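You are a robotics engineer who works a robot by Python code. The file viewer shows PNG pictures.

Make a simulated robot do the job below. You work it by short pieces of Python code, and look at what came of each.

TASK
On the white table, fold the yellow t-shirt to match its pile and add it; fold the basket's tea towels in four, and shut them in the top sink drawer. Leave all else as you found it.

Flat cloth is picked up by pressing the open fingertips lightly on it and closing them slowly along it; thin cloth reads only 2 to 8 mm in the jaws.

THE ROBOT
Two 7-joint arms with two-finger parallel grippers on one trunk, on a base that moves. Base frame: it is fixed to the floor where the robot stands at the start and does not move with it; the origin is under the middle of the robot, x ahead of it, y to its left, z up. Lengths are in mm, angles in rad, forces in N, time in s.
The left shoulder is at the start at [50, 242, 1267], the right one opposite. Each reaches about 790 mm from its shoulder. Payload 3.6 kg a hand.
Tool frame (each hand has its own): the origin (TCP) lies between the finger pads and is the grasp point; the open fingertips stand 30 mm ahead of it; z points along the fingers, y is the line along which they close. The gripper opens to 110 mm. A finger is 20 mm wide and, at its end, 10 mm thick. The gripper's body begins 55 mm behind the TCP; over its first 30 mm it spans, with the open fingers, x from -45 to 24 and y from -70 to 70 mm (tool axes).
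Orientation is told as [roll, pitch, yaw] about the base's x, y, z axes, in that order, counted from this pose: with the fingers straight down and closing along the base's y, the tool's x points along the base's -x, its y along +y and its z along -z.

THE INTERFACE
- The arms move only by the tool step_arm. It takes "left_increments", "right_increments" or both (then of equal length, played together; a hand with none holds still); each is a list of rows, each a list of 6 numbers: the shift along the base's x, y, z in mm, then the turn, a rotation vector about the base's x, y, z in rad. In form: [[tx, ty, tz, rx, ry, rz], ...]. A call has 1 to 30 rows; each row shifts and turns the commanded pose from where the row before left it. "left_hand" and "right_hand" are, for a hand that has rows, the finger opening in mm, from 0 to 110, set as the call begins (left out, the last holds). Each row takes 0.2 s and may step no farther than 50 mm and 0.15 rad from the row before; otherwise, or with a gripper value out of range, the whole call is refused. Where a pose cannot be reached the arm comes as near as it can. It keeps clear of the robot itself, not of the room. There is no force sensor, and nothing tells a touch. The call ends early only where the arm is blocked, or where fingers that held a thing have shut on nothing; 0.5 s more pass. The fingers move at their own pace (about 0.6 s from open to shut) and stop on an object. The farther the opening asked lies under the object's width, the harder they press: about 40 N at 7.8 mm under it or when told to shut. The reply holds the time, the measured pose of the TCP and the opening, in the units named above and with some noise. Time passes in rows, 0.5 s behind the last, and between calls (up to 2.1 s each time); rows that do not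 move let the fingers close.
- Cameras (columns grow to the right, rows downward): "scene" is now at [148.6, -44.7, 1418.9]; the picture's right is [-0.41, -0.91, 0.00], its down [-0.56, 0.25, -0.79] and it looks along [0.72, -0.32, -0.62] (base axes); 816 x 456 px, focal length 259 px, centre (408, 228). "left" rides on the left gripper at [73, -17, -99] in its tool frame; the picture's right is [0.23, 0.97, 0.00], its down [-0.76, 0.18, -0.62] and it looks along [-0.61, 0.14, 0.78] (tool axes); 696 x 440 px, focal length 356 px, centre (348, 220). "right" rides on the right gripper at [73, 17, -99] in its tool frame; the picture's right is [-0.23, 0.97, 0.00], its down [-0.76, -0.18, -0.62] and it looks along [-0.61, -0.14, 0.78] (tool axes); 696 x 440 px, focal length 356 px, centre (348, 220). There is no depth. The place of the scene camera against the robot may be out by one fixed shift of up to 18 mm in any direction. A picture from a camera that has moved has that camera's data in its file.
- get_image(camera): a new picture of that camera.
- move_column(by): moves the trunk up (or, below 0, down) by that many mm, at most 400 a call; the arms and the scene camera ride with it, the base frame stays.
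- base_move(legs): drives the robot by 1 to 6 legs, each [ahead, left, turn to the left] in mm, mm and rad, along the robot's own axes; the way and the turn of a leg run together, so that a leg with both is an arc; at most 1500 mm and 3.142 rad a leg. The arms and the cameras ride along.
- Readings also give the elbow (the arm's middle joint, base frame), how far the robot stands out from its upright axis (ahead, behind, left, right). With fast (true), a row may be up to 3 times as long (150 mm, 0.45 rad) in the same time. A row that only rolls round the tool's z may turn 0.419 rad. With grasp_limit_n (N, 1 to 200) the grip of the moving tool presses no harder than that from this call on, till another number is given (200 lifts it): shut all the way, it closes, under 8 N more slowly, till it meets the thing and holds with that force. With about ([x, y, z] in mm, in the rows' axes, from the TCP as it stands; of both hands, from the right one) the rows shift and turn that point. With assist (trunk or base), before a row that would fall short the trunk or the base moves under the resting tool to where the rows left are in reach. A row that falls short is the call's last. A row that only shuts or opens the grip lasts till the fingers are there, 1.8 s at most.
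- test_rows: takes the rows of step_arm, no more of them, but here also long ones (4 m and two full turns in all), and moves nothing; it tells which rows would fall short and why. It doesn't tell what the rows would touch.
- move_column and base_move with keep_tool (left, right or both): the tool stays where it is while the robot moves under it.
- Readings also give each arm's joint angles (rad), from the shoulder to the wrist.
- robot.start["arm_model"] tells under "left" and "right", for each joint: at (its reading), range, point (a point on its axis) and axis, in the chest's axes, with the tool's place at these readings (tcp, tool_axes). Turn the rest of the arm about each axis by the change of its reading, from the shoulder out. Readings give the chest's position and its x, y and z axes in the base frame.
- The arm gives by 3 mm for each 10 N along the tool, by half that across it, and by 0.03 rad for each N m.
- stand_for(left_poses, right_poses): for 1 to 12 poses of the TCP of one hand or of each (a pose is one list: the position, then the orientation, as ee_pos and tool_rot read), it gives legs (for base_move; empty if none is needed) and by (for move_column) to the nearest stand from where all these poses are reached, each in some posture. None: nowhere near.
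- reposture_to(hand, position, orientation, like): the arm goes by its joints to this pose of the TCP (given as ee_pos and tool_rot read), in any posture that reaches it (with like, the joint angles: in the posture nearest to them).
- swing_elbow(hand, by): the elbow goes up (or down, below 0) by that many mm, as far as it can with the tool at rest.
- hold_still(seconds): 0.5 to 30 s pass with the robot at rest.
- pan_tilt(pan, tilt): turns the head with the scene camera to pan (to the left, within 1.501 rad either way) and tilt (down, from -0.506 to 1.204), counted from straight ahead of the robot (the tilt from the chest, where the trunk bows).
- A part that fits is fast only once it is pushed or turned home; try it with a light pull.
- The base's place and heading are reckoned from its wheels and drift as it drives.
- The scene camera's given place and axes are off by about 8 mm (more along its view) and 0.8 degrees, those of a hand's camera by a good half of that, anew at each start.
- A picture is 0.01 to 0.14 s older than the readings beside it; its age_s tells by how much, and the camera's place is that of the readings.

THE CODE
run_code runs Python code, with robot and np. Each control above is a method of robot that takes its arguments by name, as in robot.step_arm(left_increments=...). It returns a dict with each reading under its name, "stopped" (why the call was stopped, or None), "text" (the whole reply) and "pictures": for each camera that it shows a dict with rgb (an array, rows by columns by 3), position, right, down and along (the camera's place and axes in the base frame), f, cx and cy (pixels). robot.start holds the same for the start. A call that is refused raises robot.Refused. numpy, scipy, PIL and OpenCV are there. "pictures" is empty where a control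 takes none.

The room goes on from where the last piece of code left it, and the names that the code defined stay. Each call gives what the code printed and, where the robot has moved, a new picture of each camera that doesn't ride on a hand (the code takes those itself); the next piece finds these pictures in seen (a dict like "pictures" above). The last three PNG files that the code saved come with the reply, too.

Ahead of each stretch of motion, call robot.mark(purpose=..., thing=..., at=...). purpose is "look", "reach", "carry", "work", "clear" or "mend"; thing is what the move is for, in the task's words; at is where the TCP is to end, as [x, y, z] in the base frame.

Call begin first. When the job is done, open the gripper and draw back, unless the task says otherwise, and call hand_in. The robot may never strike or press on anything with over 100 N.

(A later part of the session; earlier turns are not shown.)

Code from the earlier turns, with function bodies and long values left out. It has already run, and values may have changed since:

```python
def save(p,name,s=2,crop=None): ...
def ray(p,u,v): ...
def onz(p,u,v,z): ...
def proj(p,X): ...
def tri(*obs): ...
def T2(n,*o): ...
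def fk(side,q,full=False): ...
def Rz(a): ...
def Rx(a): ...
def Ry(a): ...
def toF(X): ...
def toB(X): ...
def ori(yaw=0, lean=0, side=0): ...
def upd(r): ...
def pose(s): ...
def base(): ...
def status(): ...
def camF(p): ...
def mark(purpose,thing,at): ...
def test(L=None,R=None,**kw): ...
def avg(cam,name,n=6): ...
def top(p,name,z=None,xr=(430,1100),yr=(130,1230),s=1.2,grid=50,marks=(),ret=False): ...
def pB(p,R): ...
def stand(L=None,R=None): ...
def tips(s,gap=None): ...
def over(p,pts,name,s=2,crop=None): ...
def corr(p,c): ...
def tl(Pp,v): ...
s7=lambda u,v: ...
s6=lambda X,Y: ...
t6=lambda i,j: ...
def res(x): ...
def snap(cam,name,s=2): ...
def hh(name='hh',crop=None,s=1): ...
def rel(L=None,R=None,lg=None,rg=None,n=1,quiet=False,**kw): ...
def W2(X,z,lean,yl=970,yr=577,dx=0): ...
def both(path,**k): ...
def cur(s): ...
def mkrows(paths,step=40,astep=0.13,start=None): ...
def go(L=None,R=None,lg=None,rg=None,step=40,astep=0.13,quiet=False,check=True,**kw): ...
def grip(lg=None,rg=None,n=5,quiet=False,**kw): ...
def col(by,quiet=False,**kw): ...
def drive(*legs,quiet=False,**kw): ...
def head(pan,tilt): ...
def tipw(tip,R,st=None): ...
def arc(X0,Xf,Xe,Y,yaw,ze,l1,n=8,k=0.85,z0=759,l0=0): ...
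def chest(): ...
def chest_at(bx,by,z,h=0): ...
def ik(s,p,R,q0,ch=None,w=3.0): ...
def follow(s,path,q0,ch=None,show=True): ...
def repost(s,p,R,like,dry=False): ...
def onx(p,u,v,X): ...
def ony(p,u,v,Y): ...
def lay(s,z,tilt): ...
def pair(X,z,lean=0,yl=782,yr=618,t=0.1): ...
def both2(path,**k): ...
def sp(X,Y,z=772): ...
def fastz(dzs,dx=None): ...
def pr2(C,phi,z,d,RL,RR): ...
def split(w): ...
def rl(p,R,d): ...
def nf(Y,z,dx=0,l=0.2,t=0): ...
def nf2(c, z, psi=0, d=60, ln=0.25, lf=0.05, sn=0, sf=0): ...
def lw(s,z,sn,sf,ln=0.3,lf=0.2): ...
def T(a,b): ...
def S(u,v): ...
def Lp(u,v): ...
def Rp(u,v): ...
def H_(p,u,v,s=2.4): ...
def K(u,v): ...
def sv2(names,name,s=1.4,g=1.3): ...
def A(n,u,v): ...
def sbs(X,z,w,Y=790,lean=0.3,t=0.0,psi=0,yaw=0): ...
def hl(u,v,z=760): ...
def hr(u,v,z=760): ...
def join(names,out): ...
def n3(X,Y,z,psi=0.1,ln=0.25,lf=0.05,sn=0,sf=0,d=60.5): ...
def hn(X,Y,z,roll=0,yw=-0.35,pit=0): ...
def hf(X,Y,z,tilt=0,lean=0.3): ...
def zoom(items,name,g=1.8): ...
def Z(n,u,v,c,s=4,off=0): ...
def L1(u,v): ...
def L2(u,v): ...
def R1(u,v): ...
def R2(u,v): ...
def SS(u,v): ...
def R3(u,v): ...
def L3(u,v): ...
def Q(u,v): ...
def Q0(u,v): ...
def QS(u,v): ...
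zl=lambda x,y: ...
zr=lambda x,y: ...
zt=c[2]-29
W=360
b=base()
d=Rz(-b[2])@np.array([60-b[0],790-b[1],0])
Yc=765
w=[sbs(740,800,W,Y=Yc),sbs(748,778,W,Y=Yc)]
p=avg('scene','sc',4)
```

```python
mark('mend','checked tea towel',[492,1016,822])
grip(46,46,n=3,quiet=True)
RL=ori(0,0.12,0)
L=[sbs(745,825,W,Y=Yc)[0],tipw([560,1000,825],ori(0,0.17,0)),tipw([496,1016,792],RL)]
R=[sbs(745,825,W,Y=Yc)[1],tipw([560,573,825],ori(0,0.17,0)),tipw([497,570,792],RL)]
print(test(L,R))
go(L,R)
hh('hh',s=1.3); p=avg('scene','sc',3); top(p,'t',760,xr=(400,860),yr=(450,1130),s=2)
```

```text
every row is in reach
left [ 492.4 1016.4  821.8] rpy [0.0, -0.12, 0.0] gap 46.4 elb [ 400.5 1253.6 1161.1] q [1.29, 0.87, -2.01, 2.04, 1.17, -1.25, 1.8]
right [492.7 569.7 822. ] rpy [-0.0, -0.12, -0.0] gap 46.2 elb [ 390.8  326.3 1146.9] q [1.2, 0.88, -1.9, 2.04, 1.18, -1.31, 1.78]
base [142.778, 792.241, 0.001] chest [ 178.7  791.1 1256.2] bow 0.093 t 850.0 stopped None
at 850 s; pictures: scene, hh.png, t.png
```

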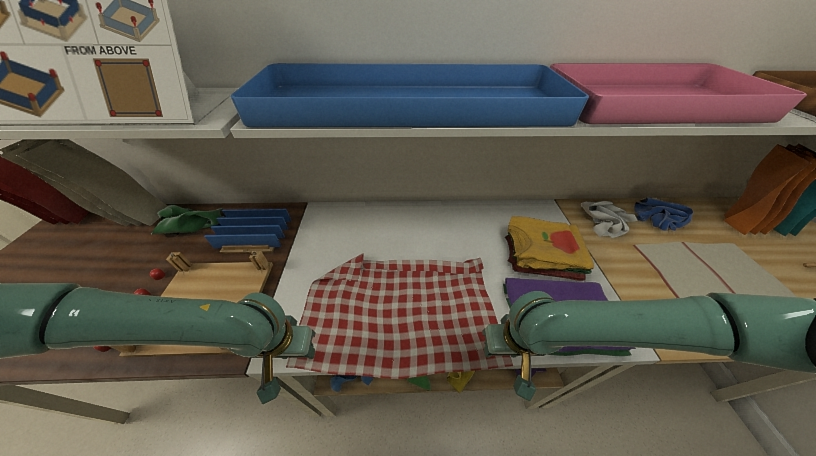

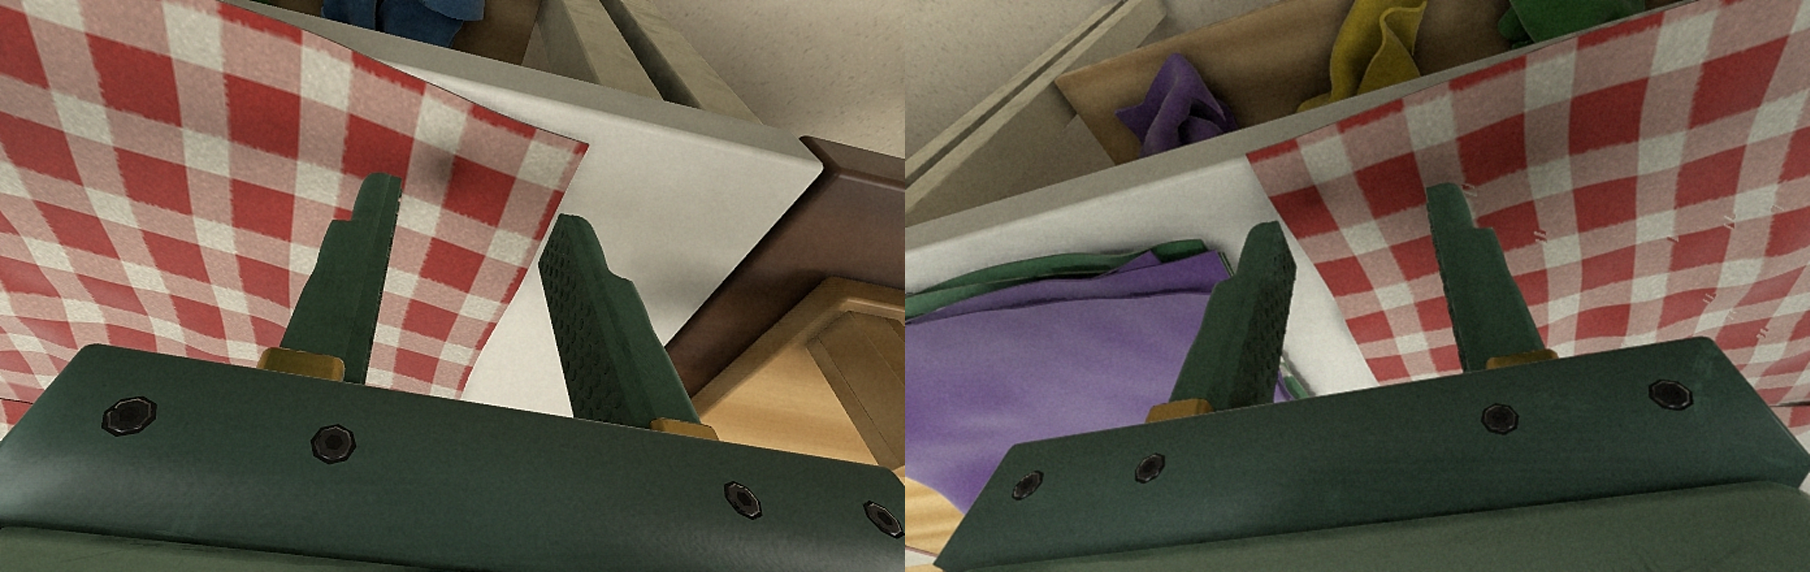

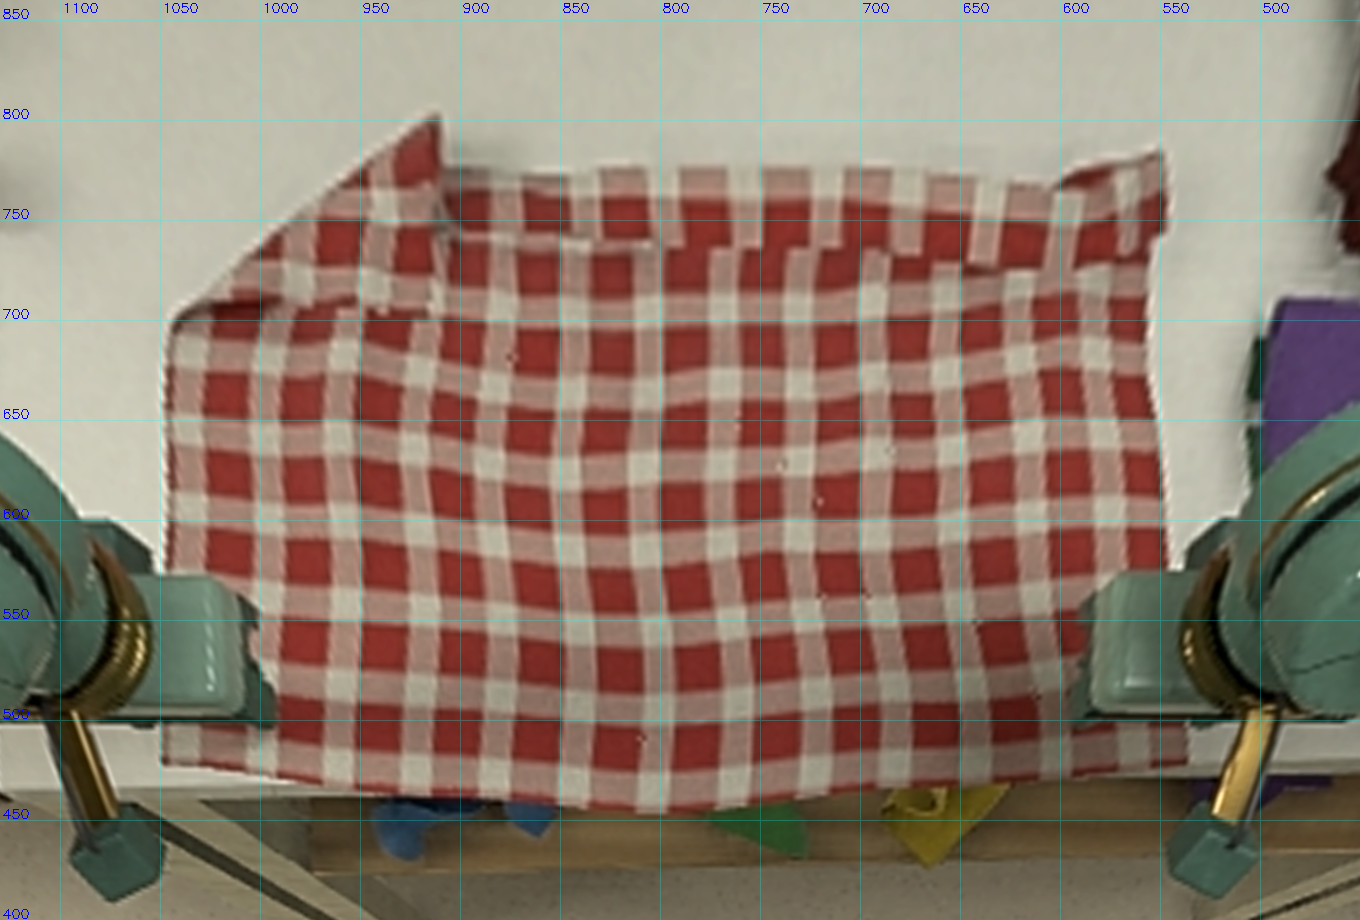

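```python
cl=hl(589,145,759); cr=hr(1246,155,759); print(cl,cr,hl(440,86,759),hr(1430,93,759))
a=[cl[0]+15,cl[1]-33,755]; b=[cr[0]+15,cr[1]+33,755]
assert abs(a[0]-494)<10 and abs(a[1]-1016)<10 and abs(b[0]-494)<10 and abs(b[1]-570)<10
mark('reach','checked tea towel',[490,1016,785])
go([tipw(a,RL,20)],[tipw(b,RL,20)],quiet=True)
grip(0,0,n=4,grasp_limit_n=35)
hh('hh')
```

```text
[ 478.8 1051.4  759. ] [479.2 533.3 759. ] [471.7 998.8 759. ] [472.9 600.3 759. ]
left [ 489.7 1009.8  790.3] rpy [-0.03, -0.12, 0.0] gap 2.6 elb [ 398.3 1245.6 1142. ] q [1.2, 0.83, -2.0, 1.95, 1.09, -1.15, 1.76]
right [489.4 575.  789.6] rpy [0.03, -0.12, -0.0] gap 2.6 elb [ 389.   333.9 1129. ] q [1.12, 0.84, -1.89, 1.95, 1.1, -1.22, 1.74]
base [142.878, 792.252, 0.001] chest [ 178.   791.  1256.1] bow 0.092 t 853.1 stopped None
at 853 s; pictures: scene, hh.png
```

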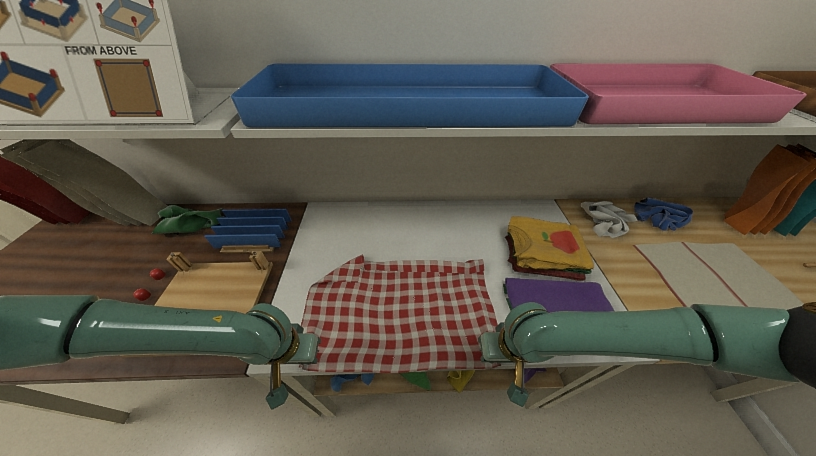

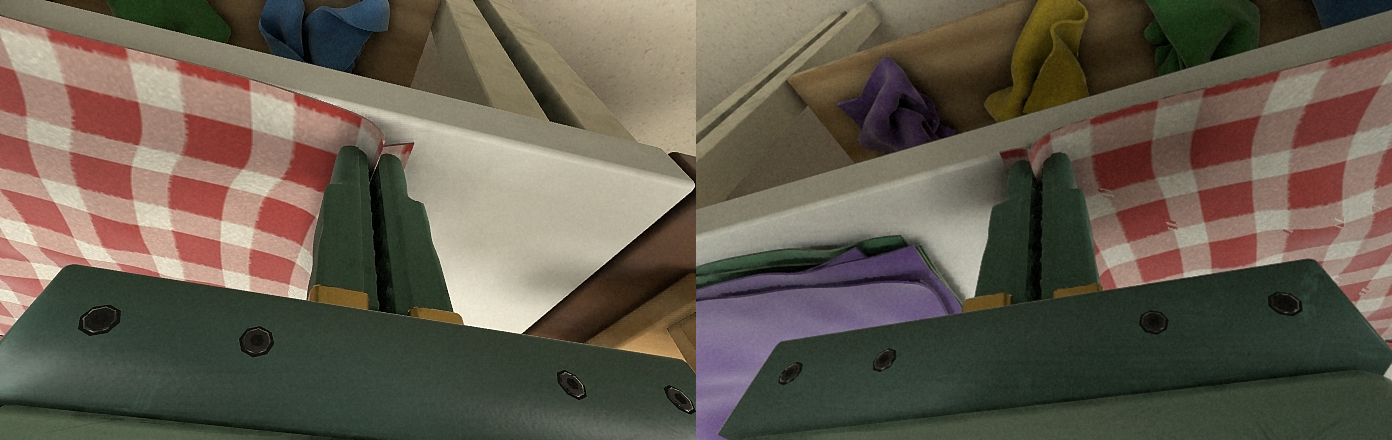

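```python
mark('work','checked tea towel',[500,1003,1160])
W=424; Yc=792
w=[sbs(495,775,W,Y=Yc,lean=0.12),sbs(520,940,W,Y=Yc,lean=0.17),sbs(520,1060,W,Y=Yc,lean=0.18),sbs(505,1135,W,Y=Yc,lean=0.18)]
print(test(**split(w)))
go(**split(w))
drive([-88,0,0])
p=avg('scene','sc',2); save(p,'sc',1.5)
```

```text
every row is in reach
left [ 499.4 1002.5 1165. ] rpy [-0.01, -0.18, 0.0] gap 2.4 elb [ 370.6 1277.5 1346.1] q [2.18, 0.99, -1.75, 2.35, 2.35, -1.82, 1.91]
right [ 498.9  581.2 1165. ] rpy [0.01, -0.18, -0.0] gap 2.6 elb [ 378.1  304.9 1331. ] q [2.08, 0.99, -1.64, 2.35, 2.37, -1.9, 1.97]
base [142.778, 792.241, 0.001] chest [ 178.9  791.2 1256. ] bow 0.093 t 855.8 stopped None
left [ 412.  1002.6 1164.4] rpy [-0.01, -0.18, 0.0] gap 2.4 elb [ 282.9 1278.1 1346. ] q [2.18, 0.99, -1.75, 2.35, 2.34, -1.82, 1.91]
right [ 411.9  581.4 1164.7] rpy [0.01, -0.17, -0.0] gap 2.6 elb [ 290.6  304.5 1331. ] q [2.08, 0.99, -1.64, 2.35, 2.37, -1.9, 1.97]
base [59.091, 791.265, -0.004] chest [  91.3  791.1 1255.8] bow 0.093 t 857.9 stopped None
at 859 s; pictures: scene, sc.png
```

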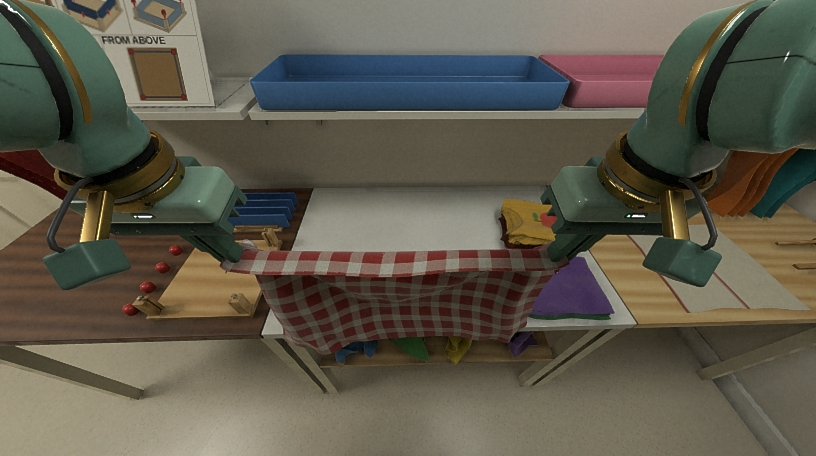

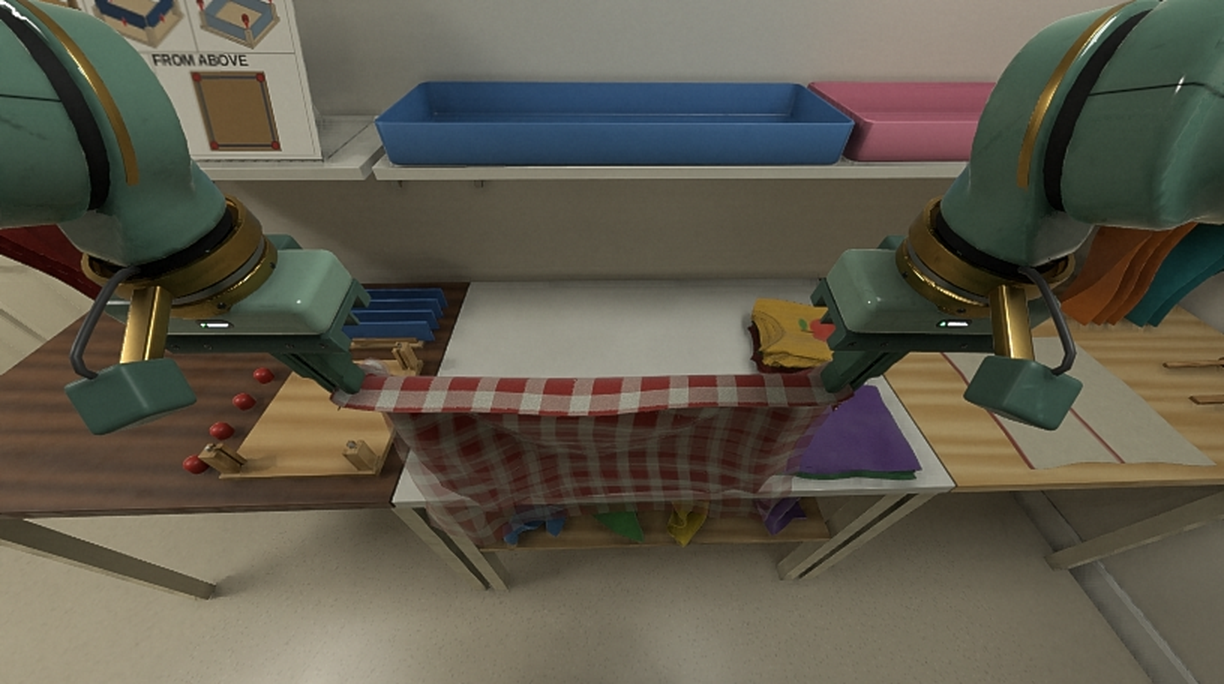

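```python
p=avg('scene','sc',3); zoom([('sc',(220,230,580,380),3.6)],'z',2.0)
```

```text
at 861 s; pictures: z.png
```

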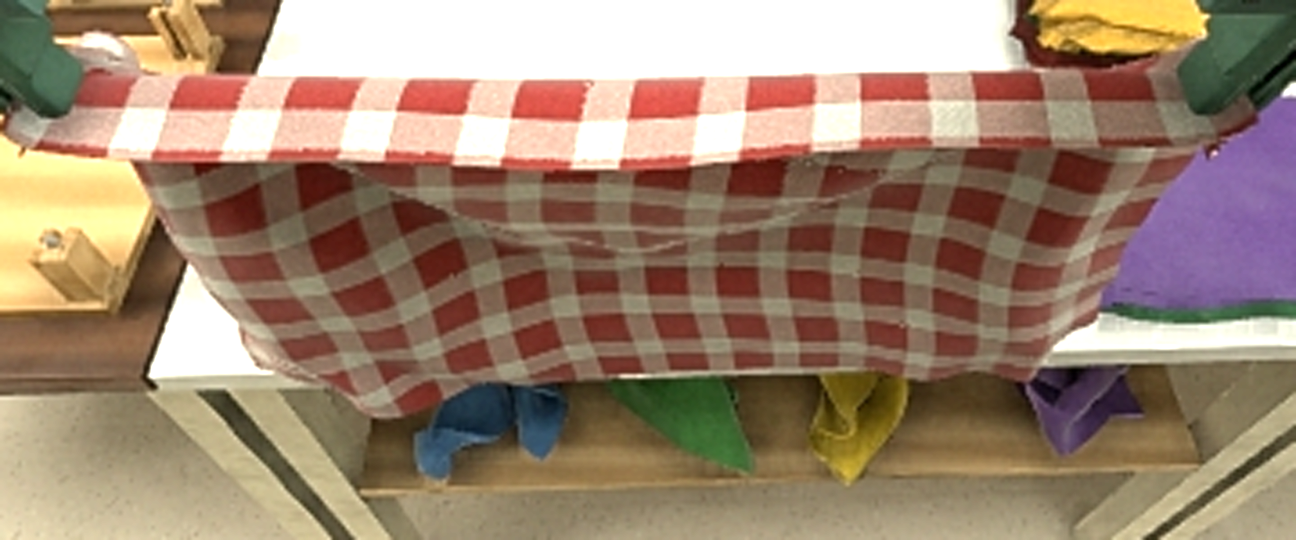

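```python
mark('work','checked tea towel',[610,1003,950])
W=420; Yc=792
w=[sbs(402,1112,W,Y=Yc,lean=0.15),sbs(402,1030,W,Y=Yc,lean=0.15),sbs(470,1015,W,Y=Yc,lean=0.22),sbs(545,975,W,Y=Yc),sbs(605,922,W,Y=Yc),sbs(615,920,W,Y=Yc)]
print(test(**split(w)))
go(**split(w),step=30)
p=avg('scene','sc',4); top(p,'t',758,xr=(400,760),yr=(470,1120),s=2); zoom([('sc',(280,310,535,365),5.5)],'z',2.0)
```

```text
every row is in reach
left [ 605.9 1001.6  948.7] rpy [-0.0, -0.3, 0.0] gap 2.4 elb [ 366.  1209.8 1213.8] q [1.53, 0.69, -1.77, 1.61, 1.56, -1.33, 1.42]
right [606.  582.8 948.4] rpy [0.0, -0.3, -0.0] gap 2.6 elb [ 363.2  371.6 1197.9] q [1.45, 0.7, -1.66, 1.62, 1.54, -1.4, 1.43]
base [59.191, 791.276, -0.004] chest [  91.3  791.1 1255.9] bow 0.093 t 864.4 stopped None
at 865 s; pictures: scene, t.png, z.png
```

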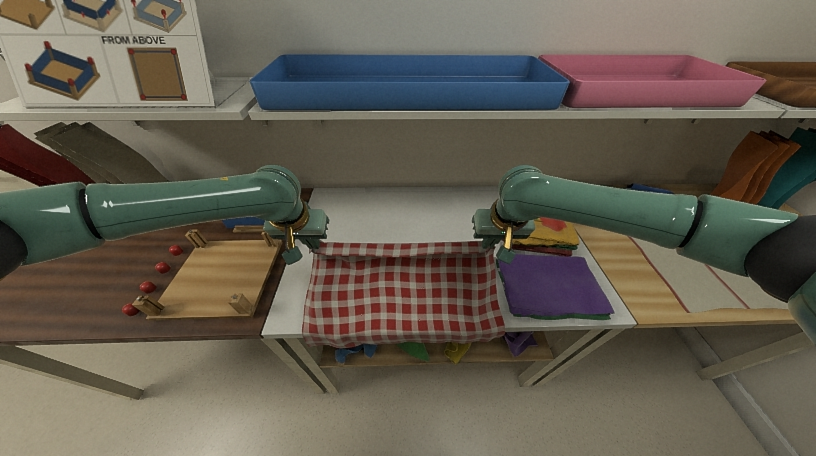

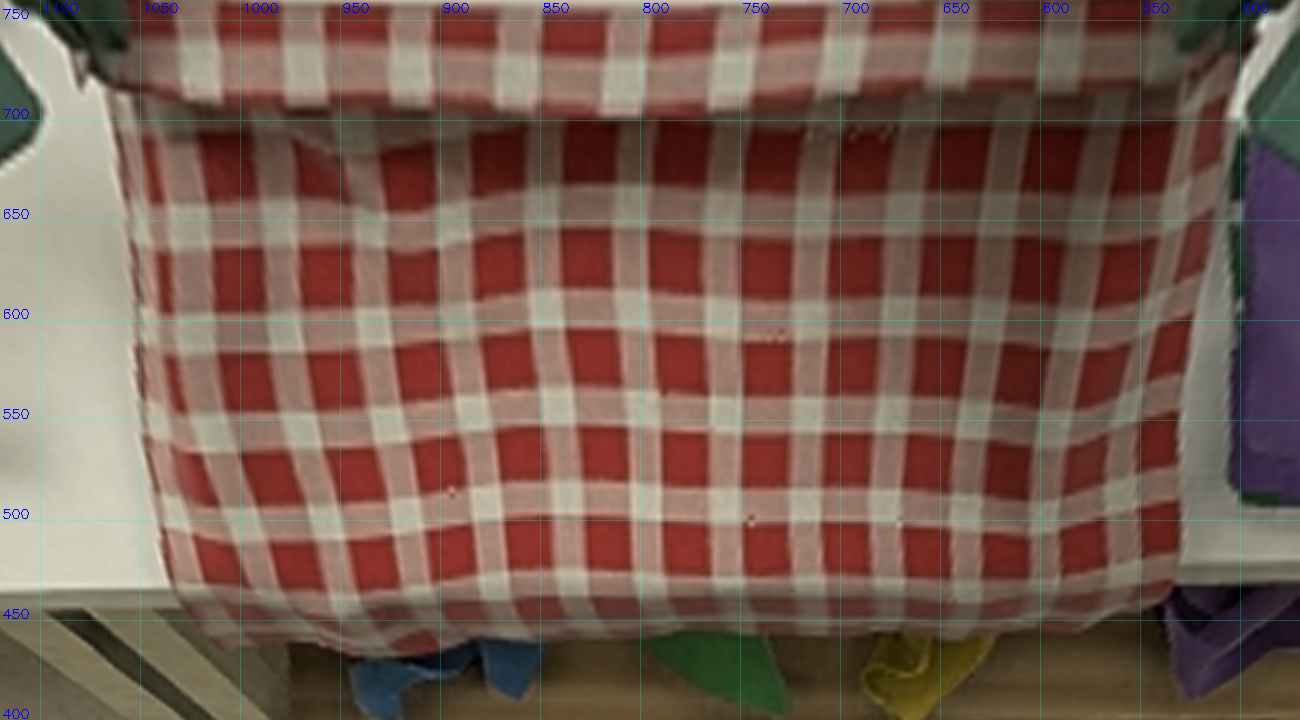

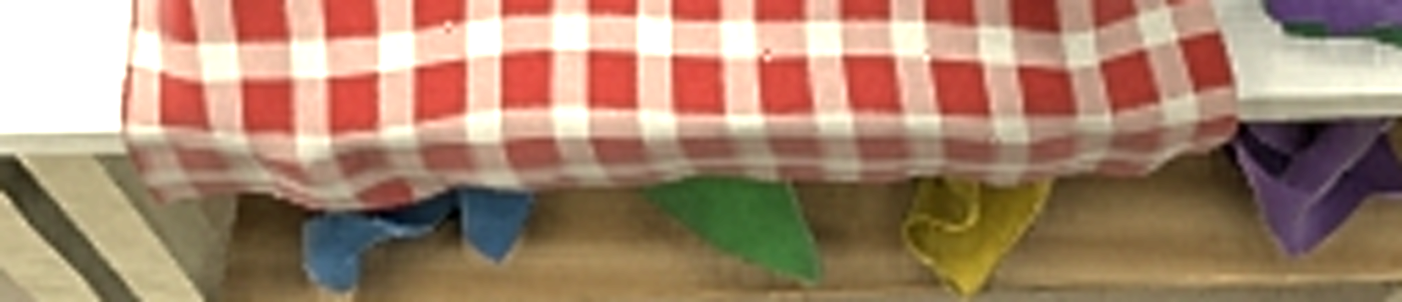

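```python
go(**split([sbs(650,918,W,Y=Yc)]),step=20)
p=avg('scene','sc',5); top(p,'t',758,xr=(400,760),yr=(470,1120),s=2); zoom([('sc',(280,310,535,365),5.5)],'z',2.0)
```

```text
left [ 641.3 1000.9  947.2] rpy [0.0, -0.3, -0.0] gap 2.4 elb [ 378.6 1188.1 1209. ] q [1.51, 0.61, -1.74, 1.43, 1.6, -1.31, 1.3]
right [641.4 582.2 946.7] rpy [-0.0, -0.3, -0.0] gap 2.6 elb [ 375.7  392.9 1193. ] q [1.44, 0.62, -1.63, 1.43, 1.57, -1.38, 1.3]
base [59.191, 791.276, -0.004] chest [  91.4  791.  1255.9] bow 0.093 t 865.8 stopped None
at 867 s; pictures: scene, t.png, z.png
```

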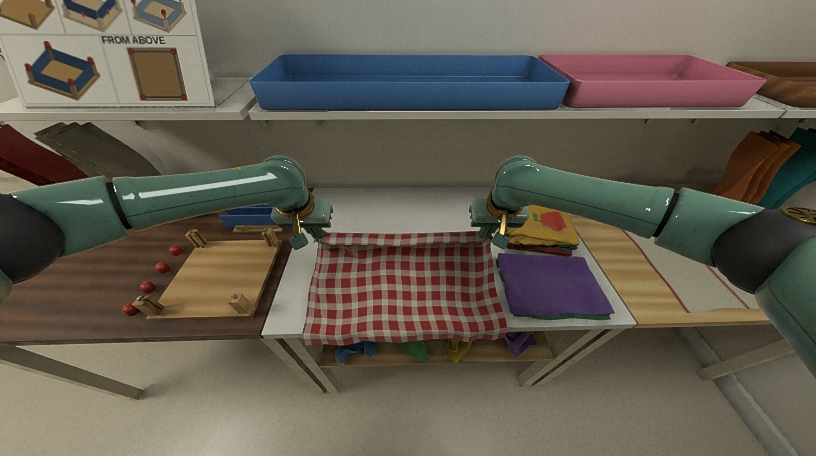

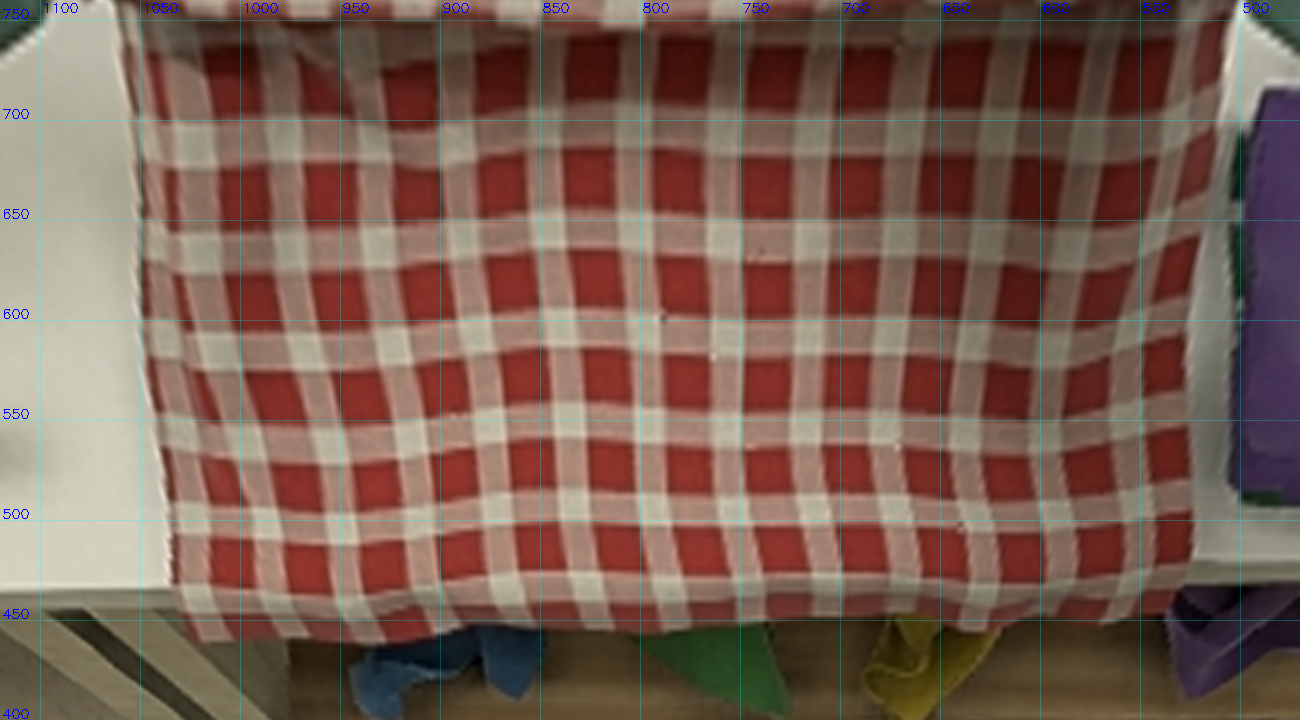

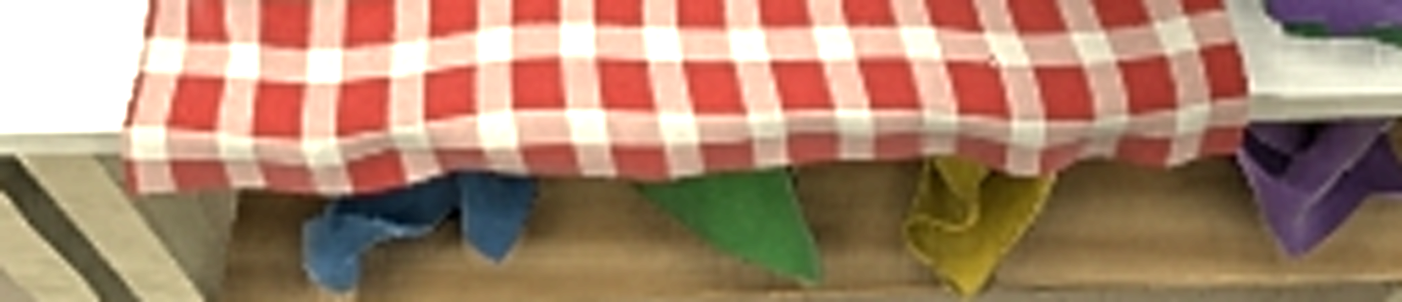

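```python
mark('work','checked tea towel',[450,990,815])
ps=0.018
w=[sbs(595,885,W,Y=788,psi=ps/2),sbs(528,835,W,Y=783,psi=ps),sbs(480,798,W,Y=780,psi=ps),sbs(460,785,W,Y=780,psi=ps)]
go(**split(w),step=30)
p=avg('scene','sc',4); top(p,'t',760,xr=(400,760),yr=(470,1120),s=2); hh('hh',s=1.3)
```

```text
left [445.9 988.5 814.1] rpy [-0.0, -0.3, 0.02] gap 2.4 elb [ 323.3 1232.4 1139. ] q [1.21, 0.78, -1.94, 1.96, 0.97, -1.27, 1.92]
right [454.1 570.7 814.1] rpy [0.01, -0.3, 0.02] gap 2.6 elb [ 298.   331.1 1129. ] q [1.1, 0.86, -1.79, 1.95, 0.97, -1.26, 1.74]
base [59.191, 791.276, -0.004] chest [  91.2  791.  1255.5] bow 0.093 t 869.1 stopped None
at 870 s; pictures: scene, t.png, hh.png
```

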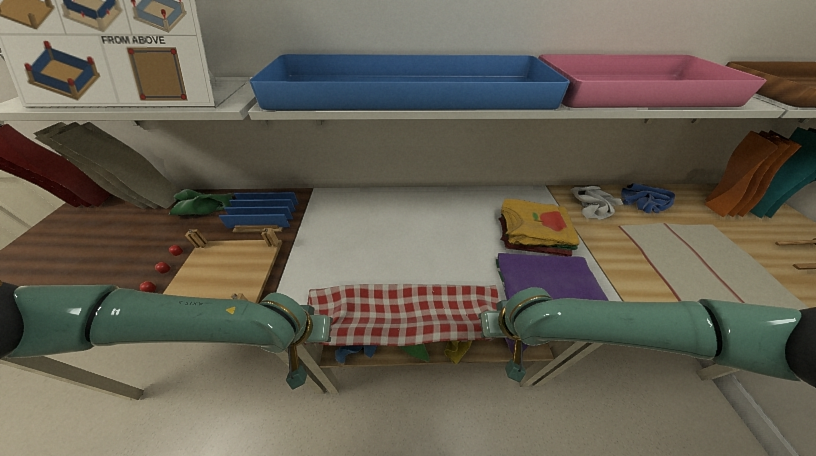

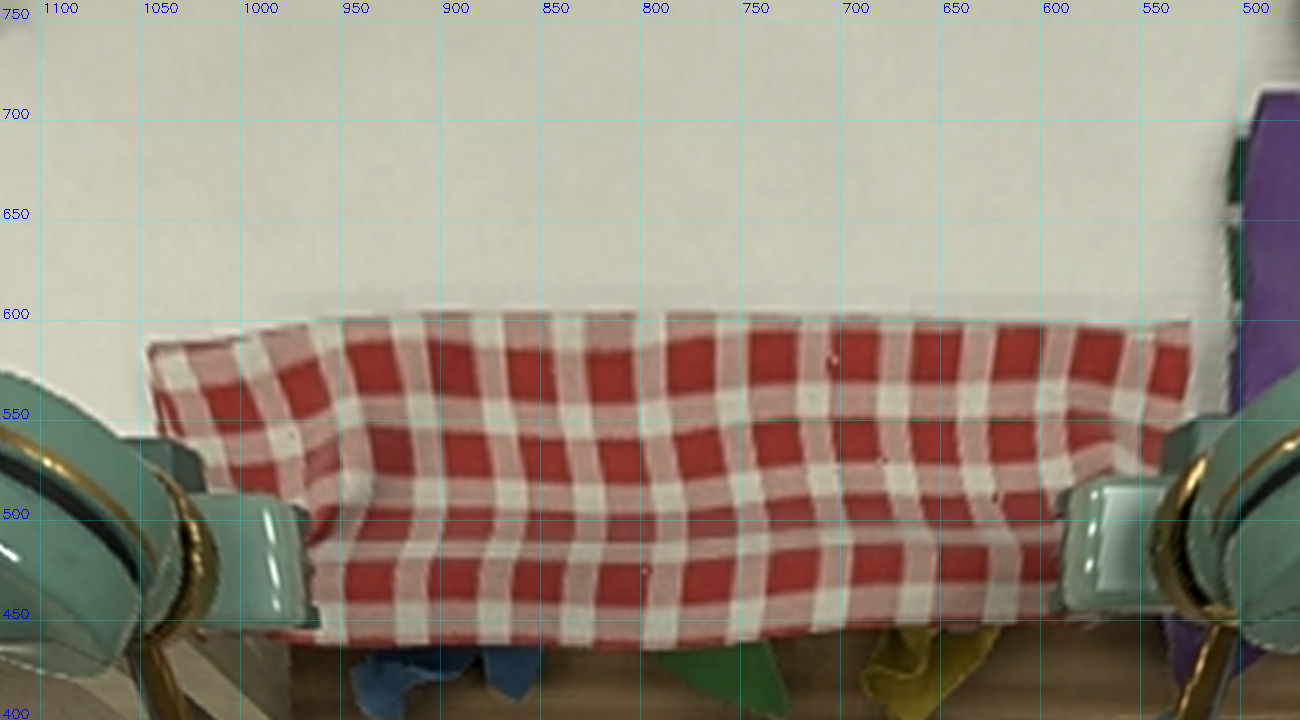

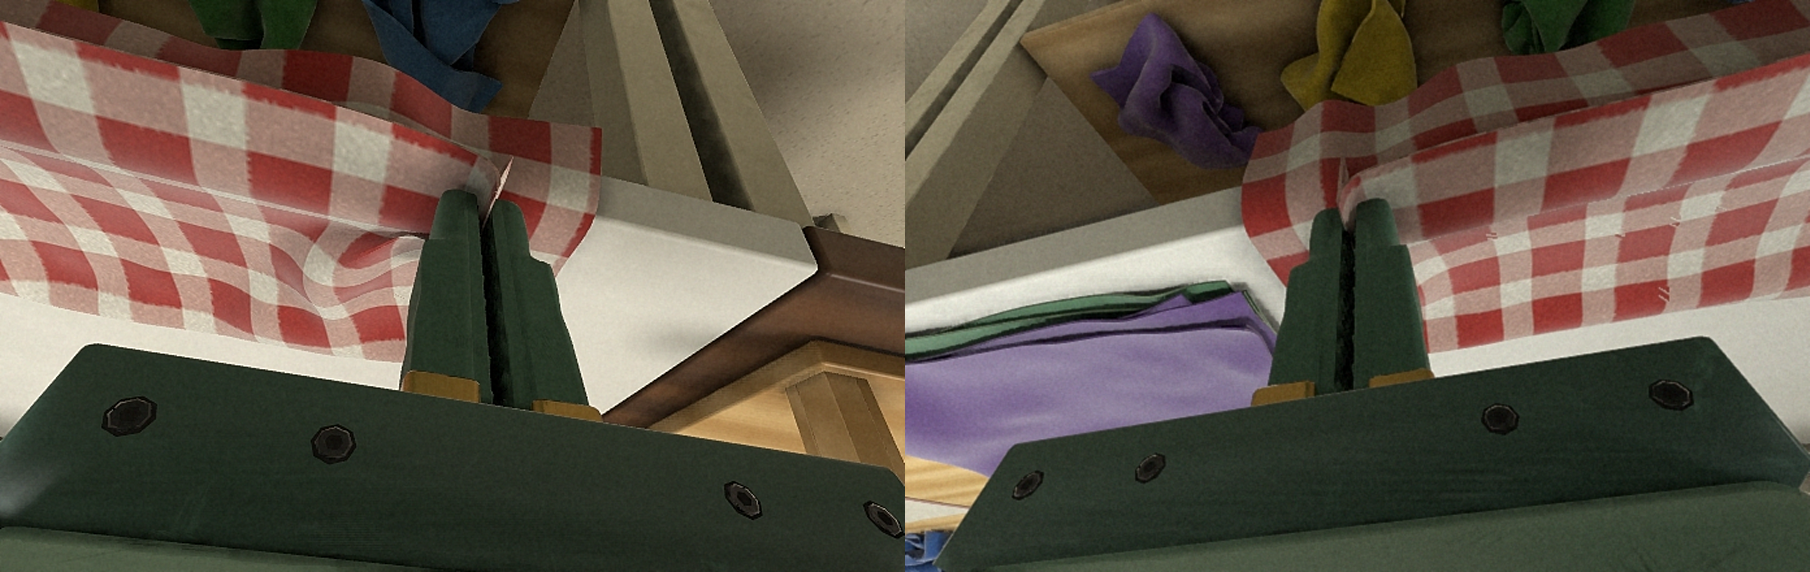

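```python
w=[sbs(452,775,W,Y=780,psi=ps),sbs(451,766,W+2,Y=780,psi=ps)]
go(**split(w),step=15,quiet=True)
mark('clear','checked tea towel',[440,995,840])
grip(44,44,n=3,quiet=True)
go(**split([sbs(448,810,W+10,Y=780,psi=ps)]),step=25)
p=avg('scene','sc',4); top(p,'t',760,xr=(400,760),yr=(470,1120),s=2); hh('hh')
```

```text
left [434.8 994.  838.6] rpy [-0.0, -0.3, 0.02] gap 44.5 elb [ 314.9 1245.7 1149. ] q [1.23, 0.83, -1.92, 2.07, 1.01, -1.35, 1.95]
right [441.8 565.2 839.1] rpy [0.0, -0.3, 0.02] gap 43.7 elb [ 292.2  318.4 1142.7] q [1.14, 0.92, -1.79, 2.06, 1.01, -1.33, 1.78]
base [59.191, 791.276, -0.004] chest [  91.3  791.1 1255.8] bow 0.093 t 874.4 stopped None
at 875 s; pictures: scene, t.png, hh.png
```

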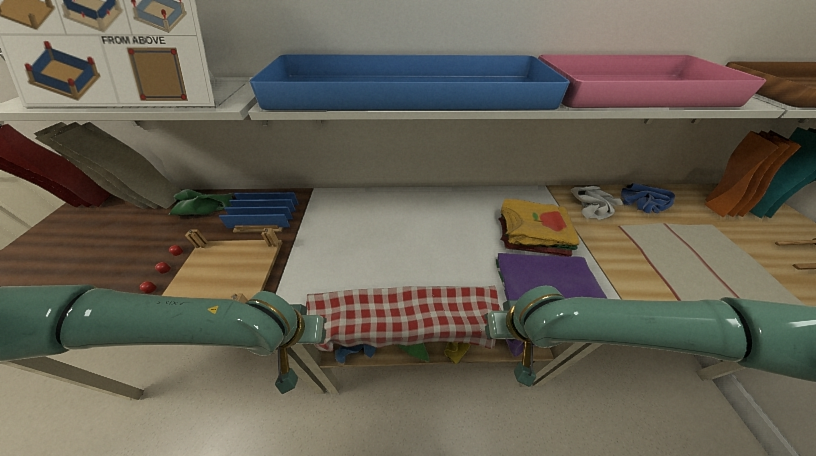

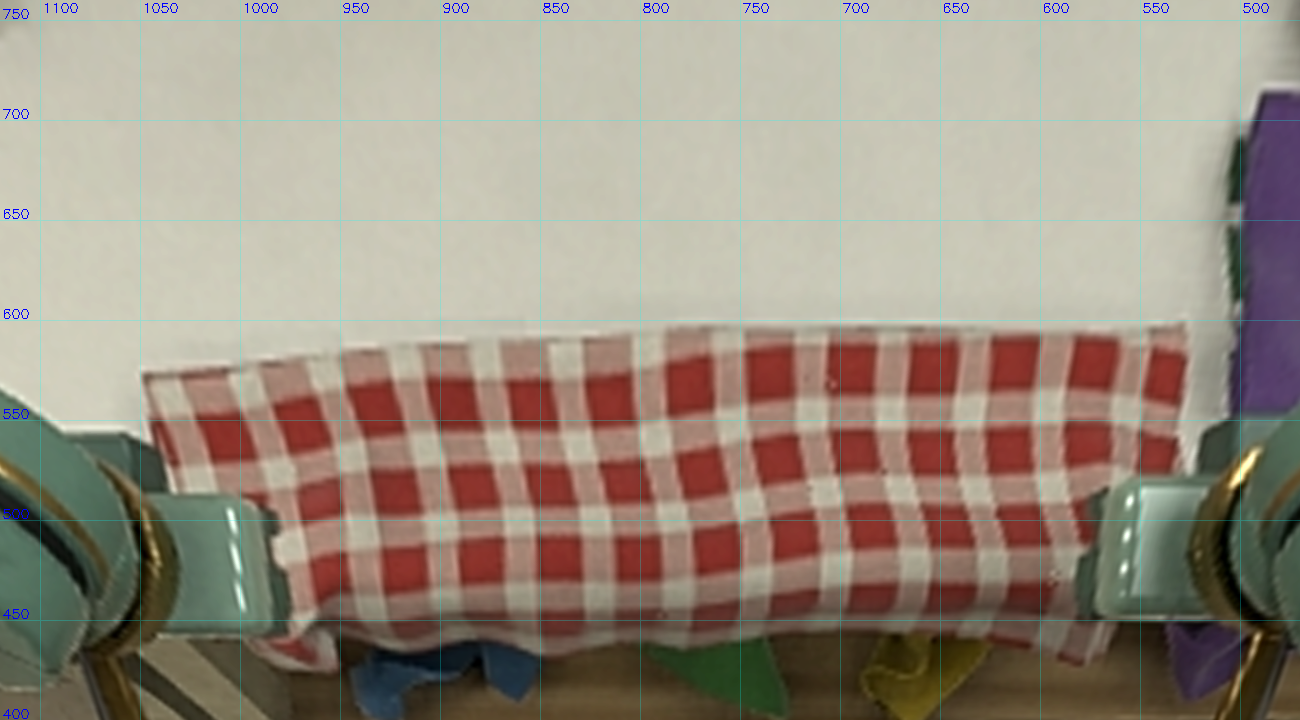

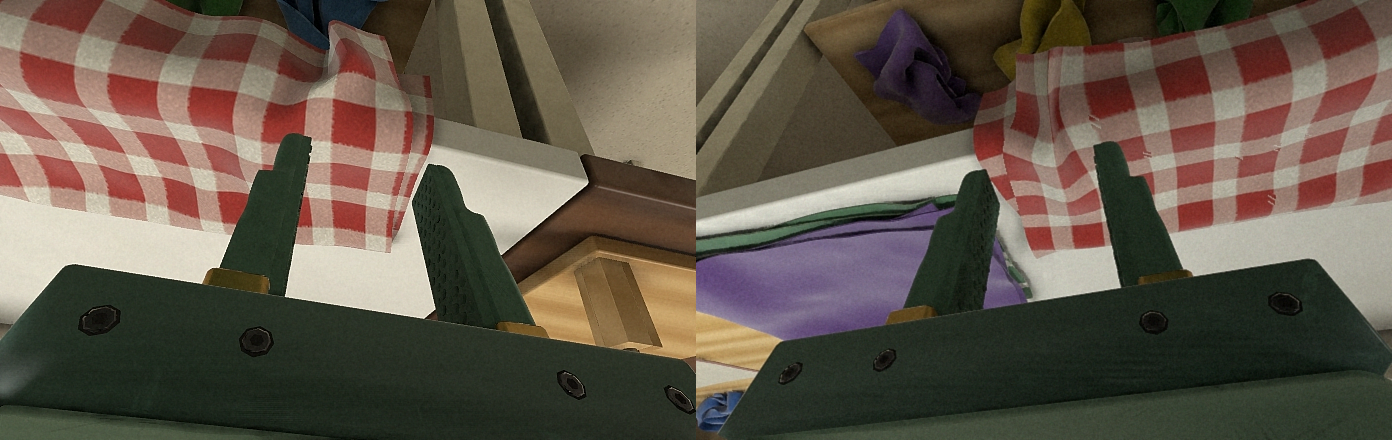

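```python
p=avg('scene','sc',6); top(p,'t',760,xr=(400,660),yr=(470,1120),s=2)
avg('left','hl',3); avg('right','hr',3); zoom([('hl',(150,0,500,270),2),('hr',(230,0,580,270),2)],'z',1.6)
```

```text
at 875 s; pictures: t.png, z.png
```

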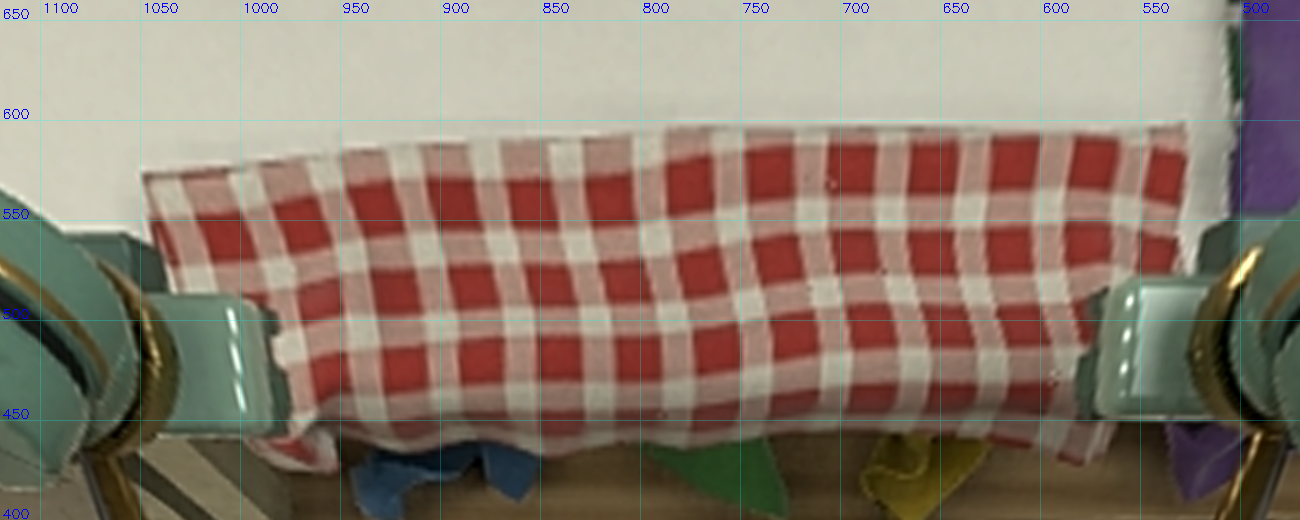

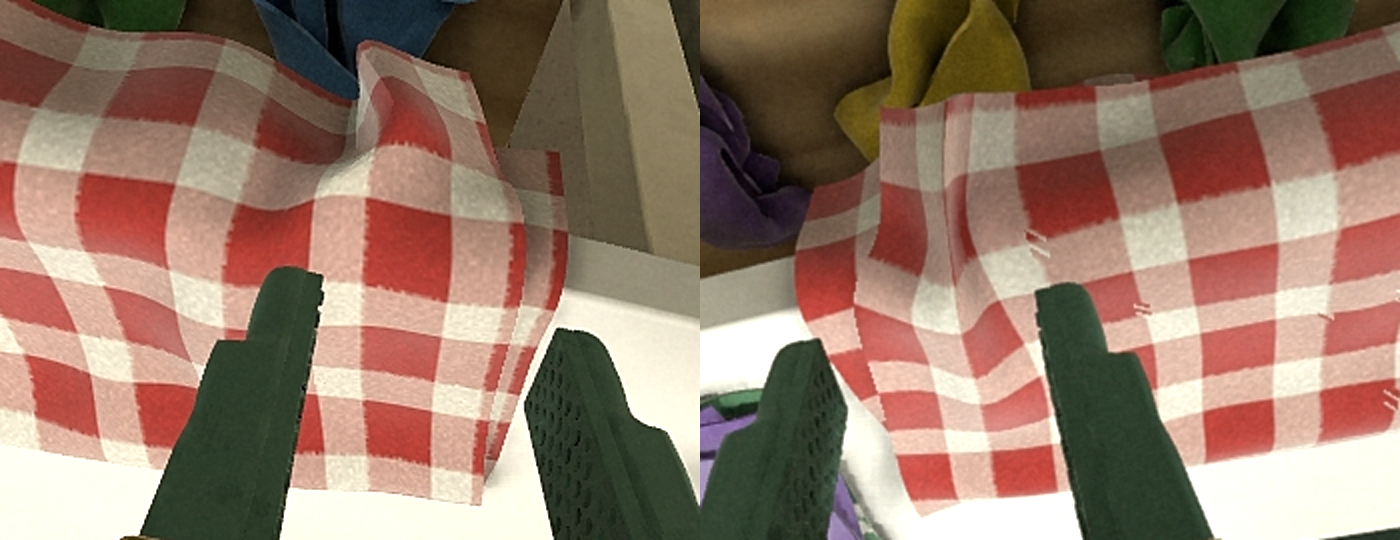

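```python
Y=776
mark('reach','checked tea towel',[565,788,786])
L=[tipw([410,945,812],ori(-0.8,0.75,-0.3)),hn(402,Y+22,765),hn(402,Y+20,756)]
R=[tipw([505,630,835],ori(0,0.3,0)),hf(572,788,815),hf(573,788,757)]
print(test(L,R))
go(L,R,lg=84,rg=52)
mark('work','checked tea towel',[590,780,786])
go(None,[hf(599,781,757)],step=10)
p=avg('scene','sc',3); top(p,'t',760,xr=(350,760),yr=(470,1120),s=2); hh('hh')
```

```text
every row is in reach
left [373.5 804.9 756.1] rpy [1.57, 0.0, -1.92] gap 84.5 elb [ 250.6 1051.3  975.1] q [0.62, 0.13, -2.24, 1.18, -0.47, -1.93, 1.39]
right [563.8 790.2 790.9] rpy [0.0, -0.3, 0.0] gap 51.7 elb [ 376.7  559.2 1087.9] q [1.12, 0.06, -1.7, 1.1, 1.18, -1.29, 1.64]
base [59.191, 791.276, -0.004] chest [  90.3  791.3 1255.9] bow 0.092 t 879.5 stopped None
left [373.1 805.3 756.4] rpy [1.57, 0.0, -1.92] gap 84.5 elb [ 250.6 1051.3  975.1] q [0.61, 0.13, -2.24, 1.18, -0.47, -1.93, 1.39]
right [588.  783.4 791. ] rpy [0.0, -0.3, 0.0] gap 51.7 elb [ 379.4  570.6 1094.1] q [1.14, 0.03, -1.7, 0.96, 1.23, -1.22, 1.52]
base [59.18, 791.375, -0.004] chest [  89.5  791.3 1256.4] bow 0.091 t 881.2 stopped None
at 882 s; pictures: scene, t.png, hh.png
```

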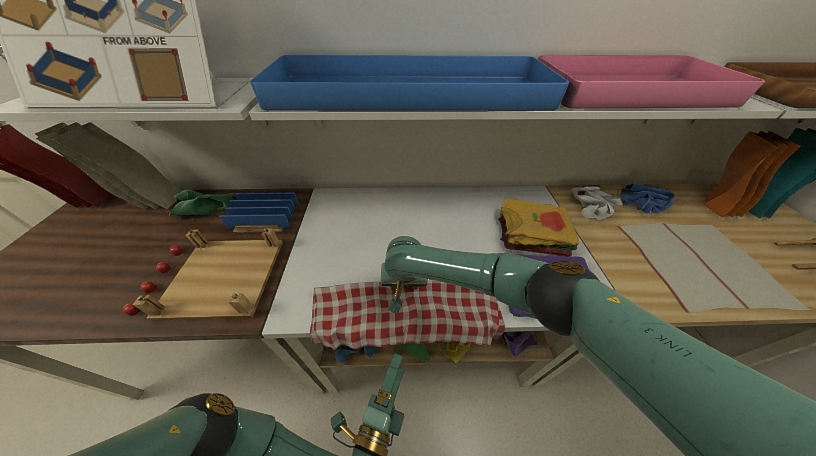

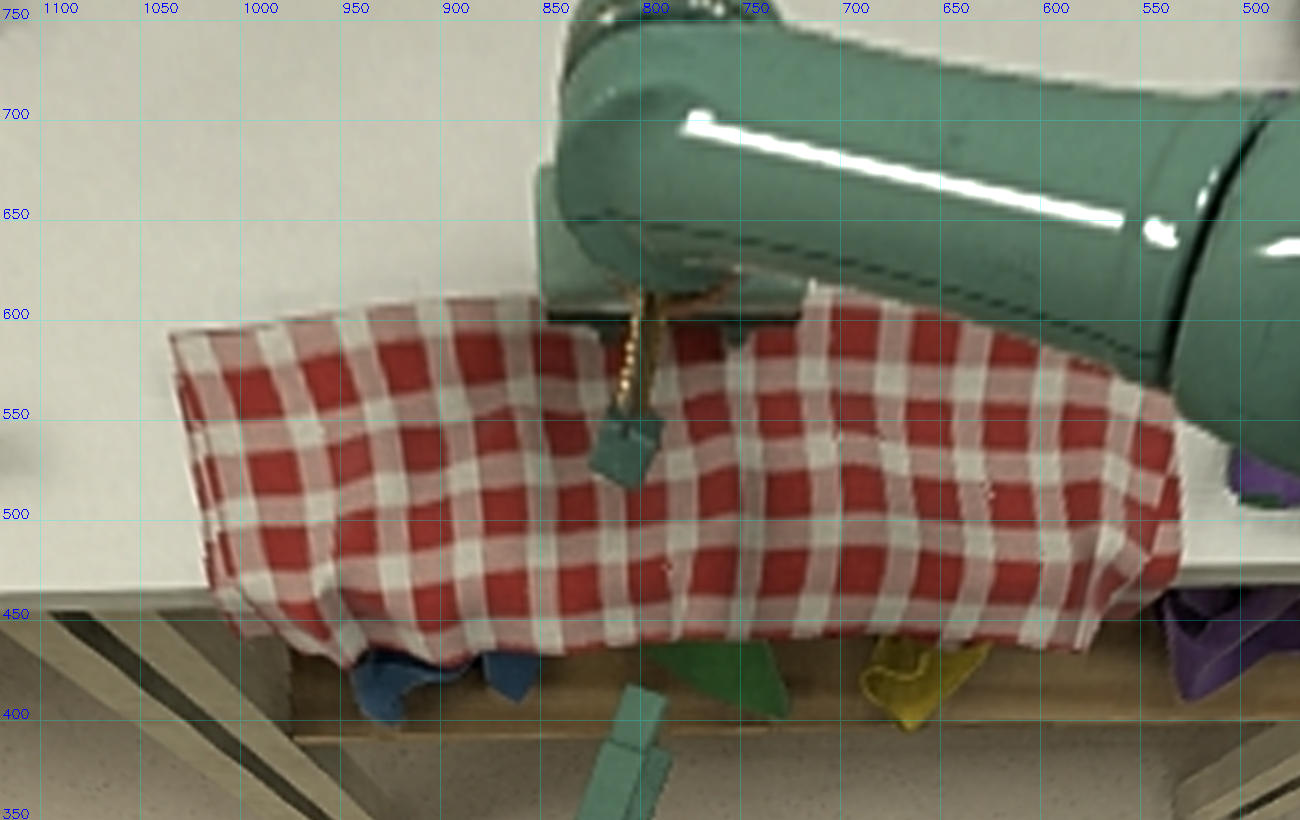

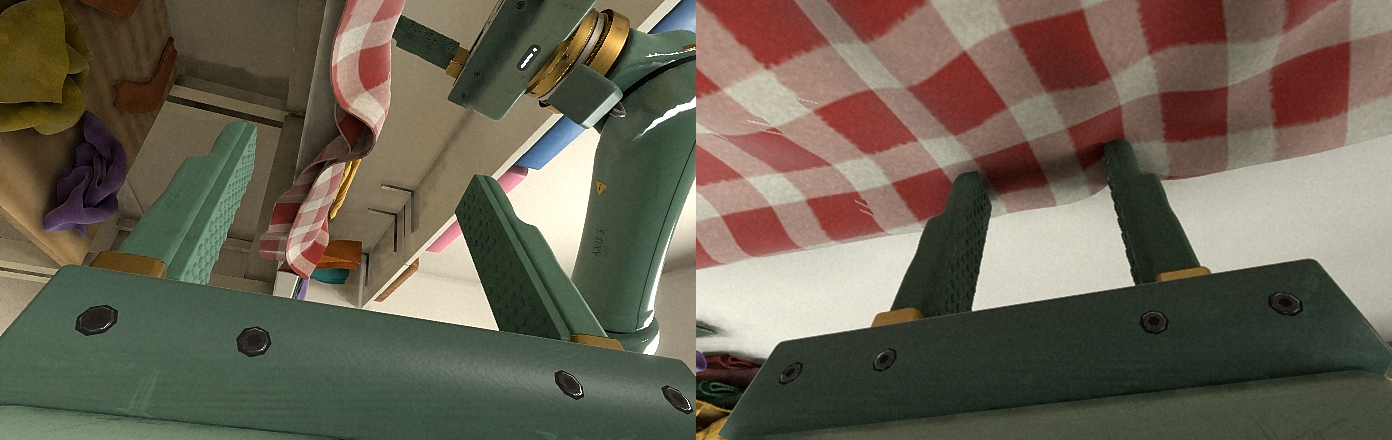

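```python
Y=773
mark('reach','checked tea towel',[436,784,768])
go([hn(444,Y+8,750),hn(475,Y-2,750),hn(472,Y,760),hn(464,Y+1,768)],None,step=20,quiet=True)
grip(0,None,n=5,grasp_limit_n=35)
hh('hh')
```

```text
left [436.  784.  767.9] rpy [1.57, -0.0, -1.92] gap 2.7 elb [ 277.5 1034.1  990. ] q [0.71, 0.08, -2.2, 1.11, -0.48, -1.76, 1.35]
right [588.5 783.4 791. ] rpy [-0.0, -0.3, 0.0] gap 51.7 elb [ 379.4  570.6 1094.1] q [1.14, 0.03, -1.7, 0.96, 1.23, -1.22, 1.52]
base [59.191, 791.276, -0.004] chest [  89.6  791.2 1256.4] bow 0.091 t 887.7 stopped None
at 888 s; pictures: scene, hh.png
```

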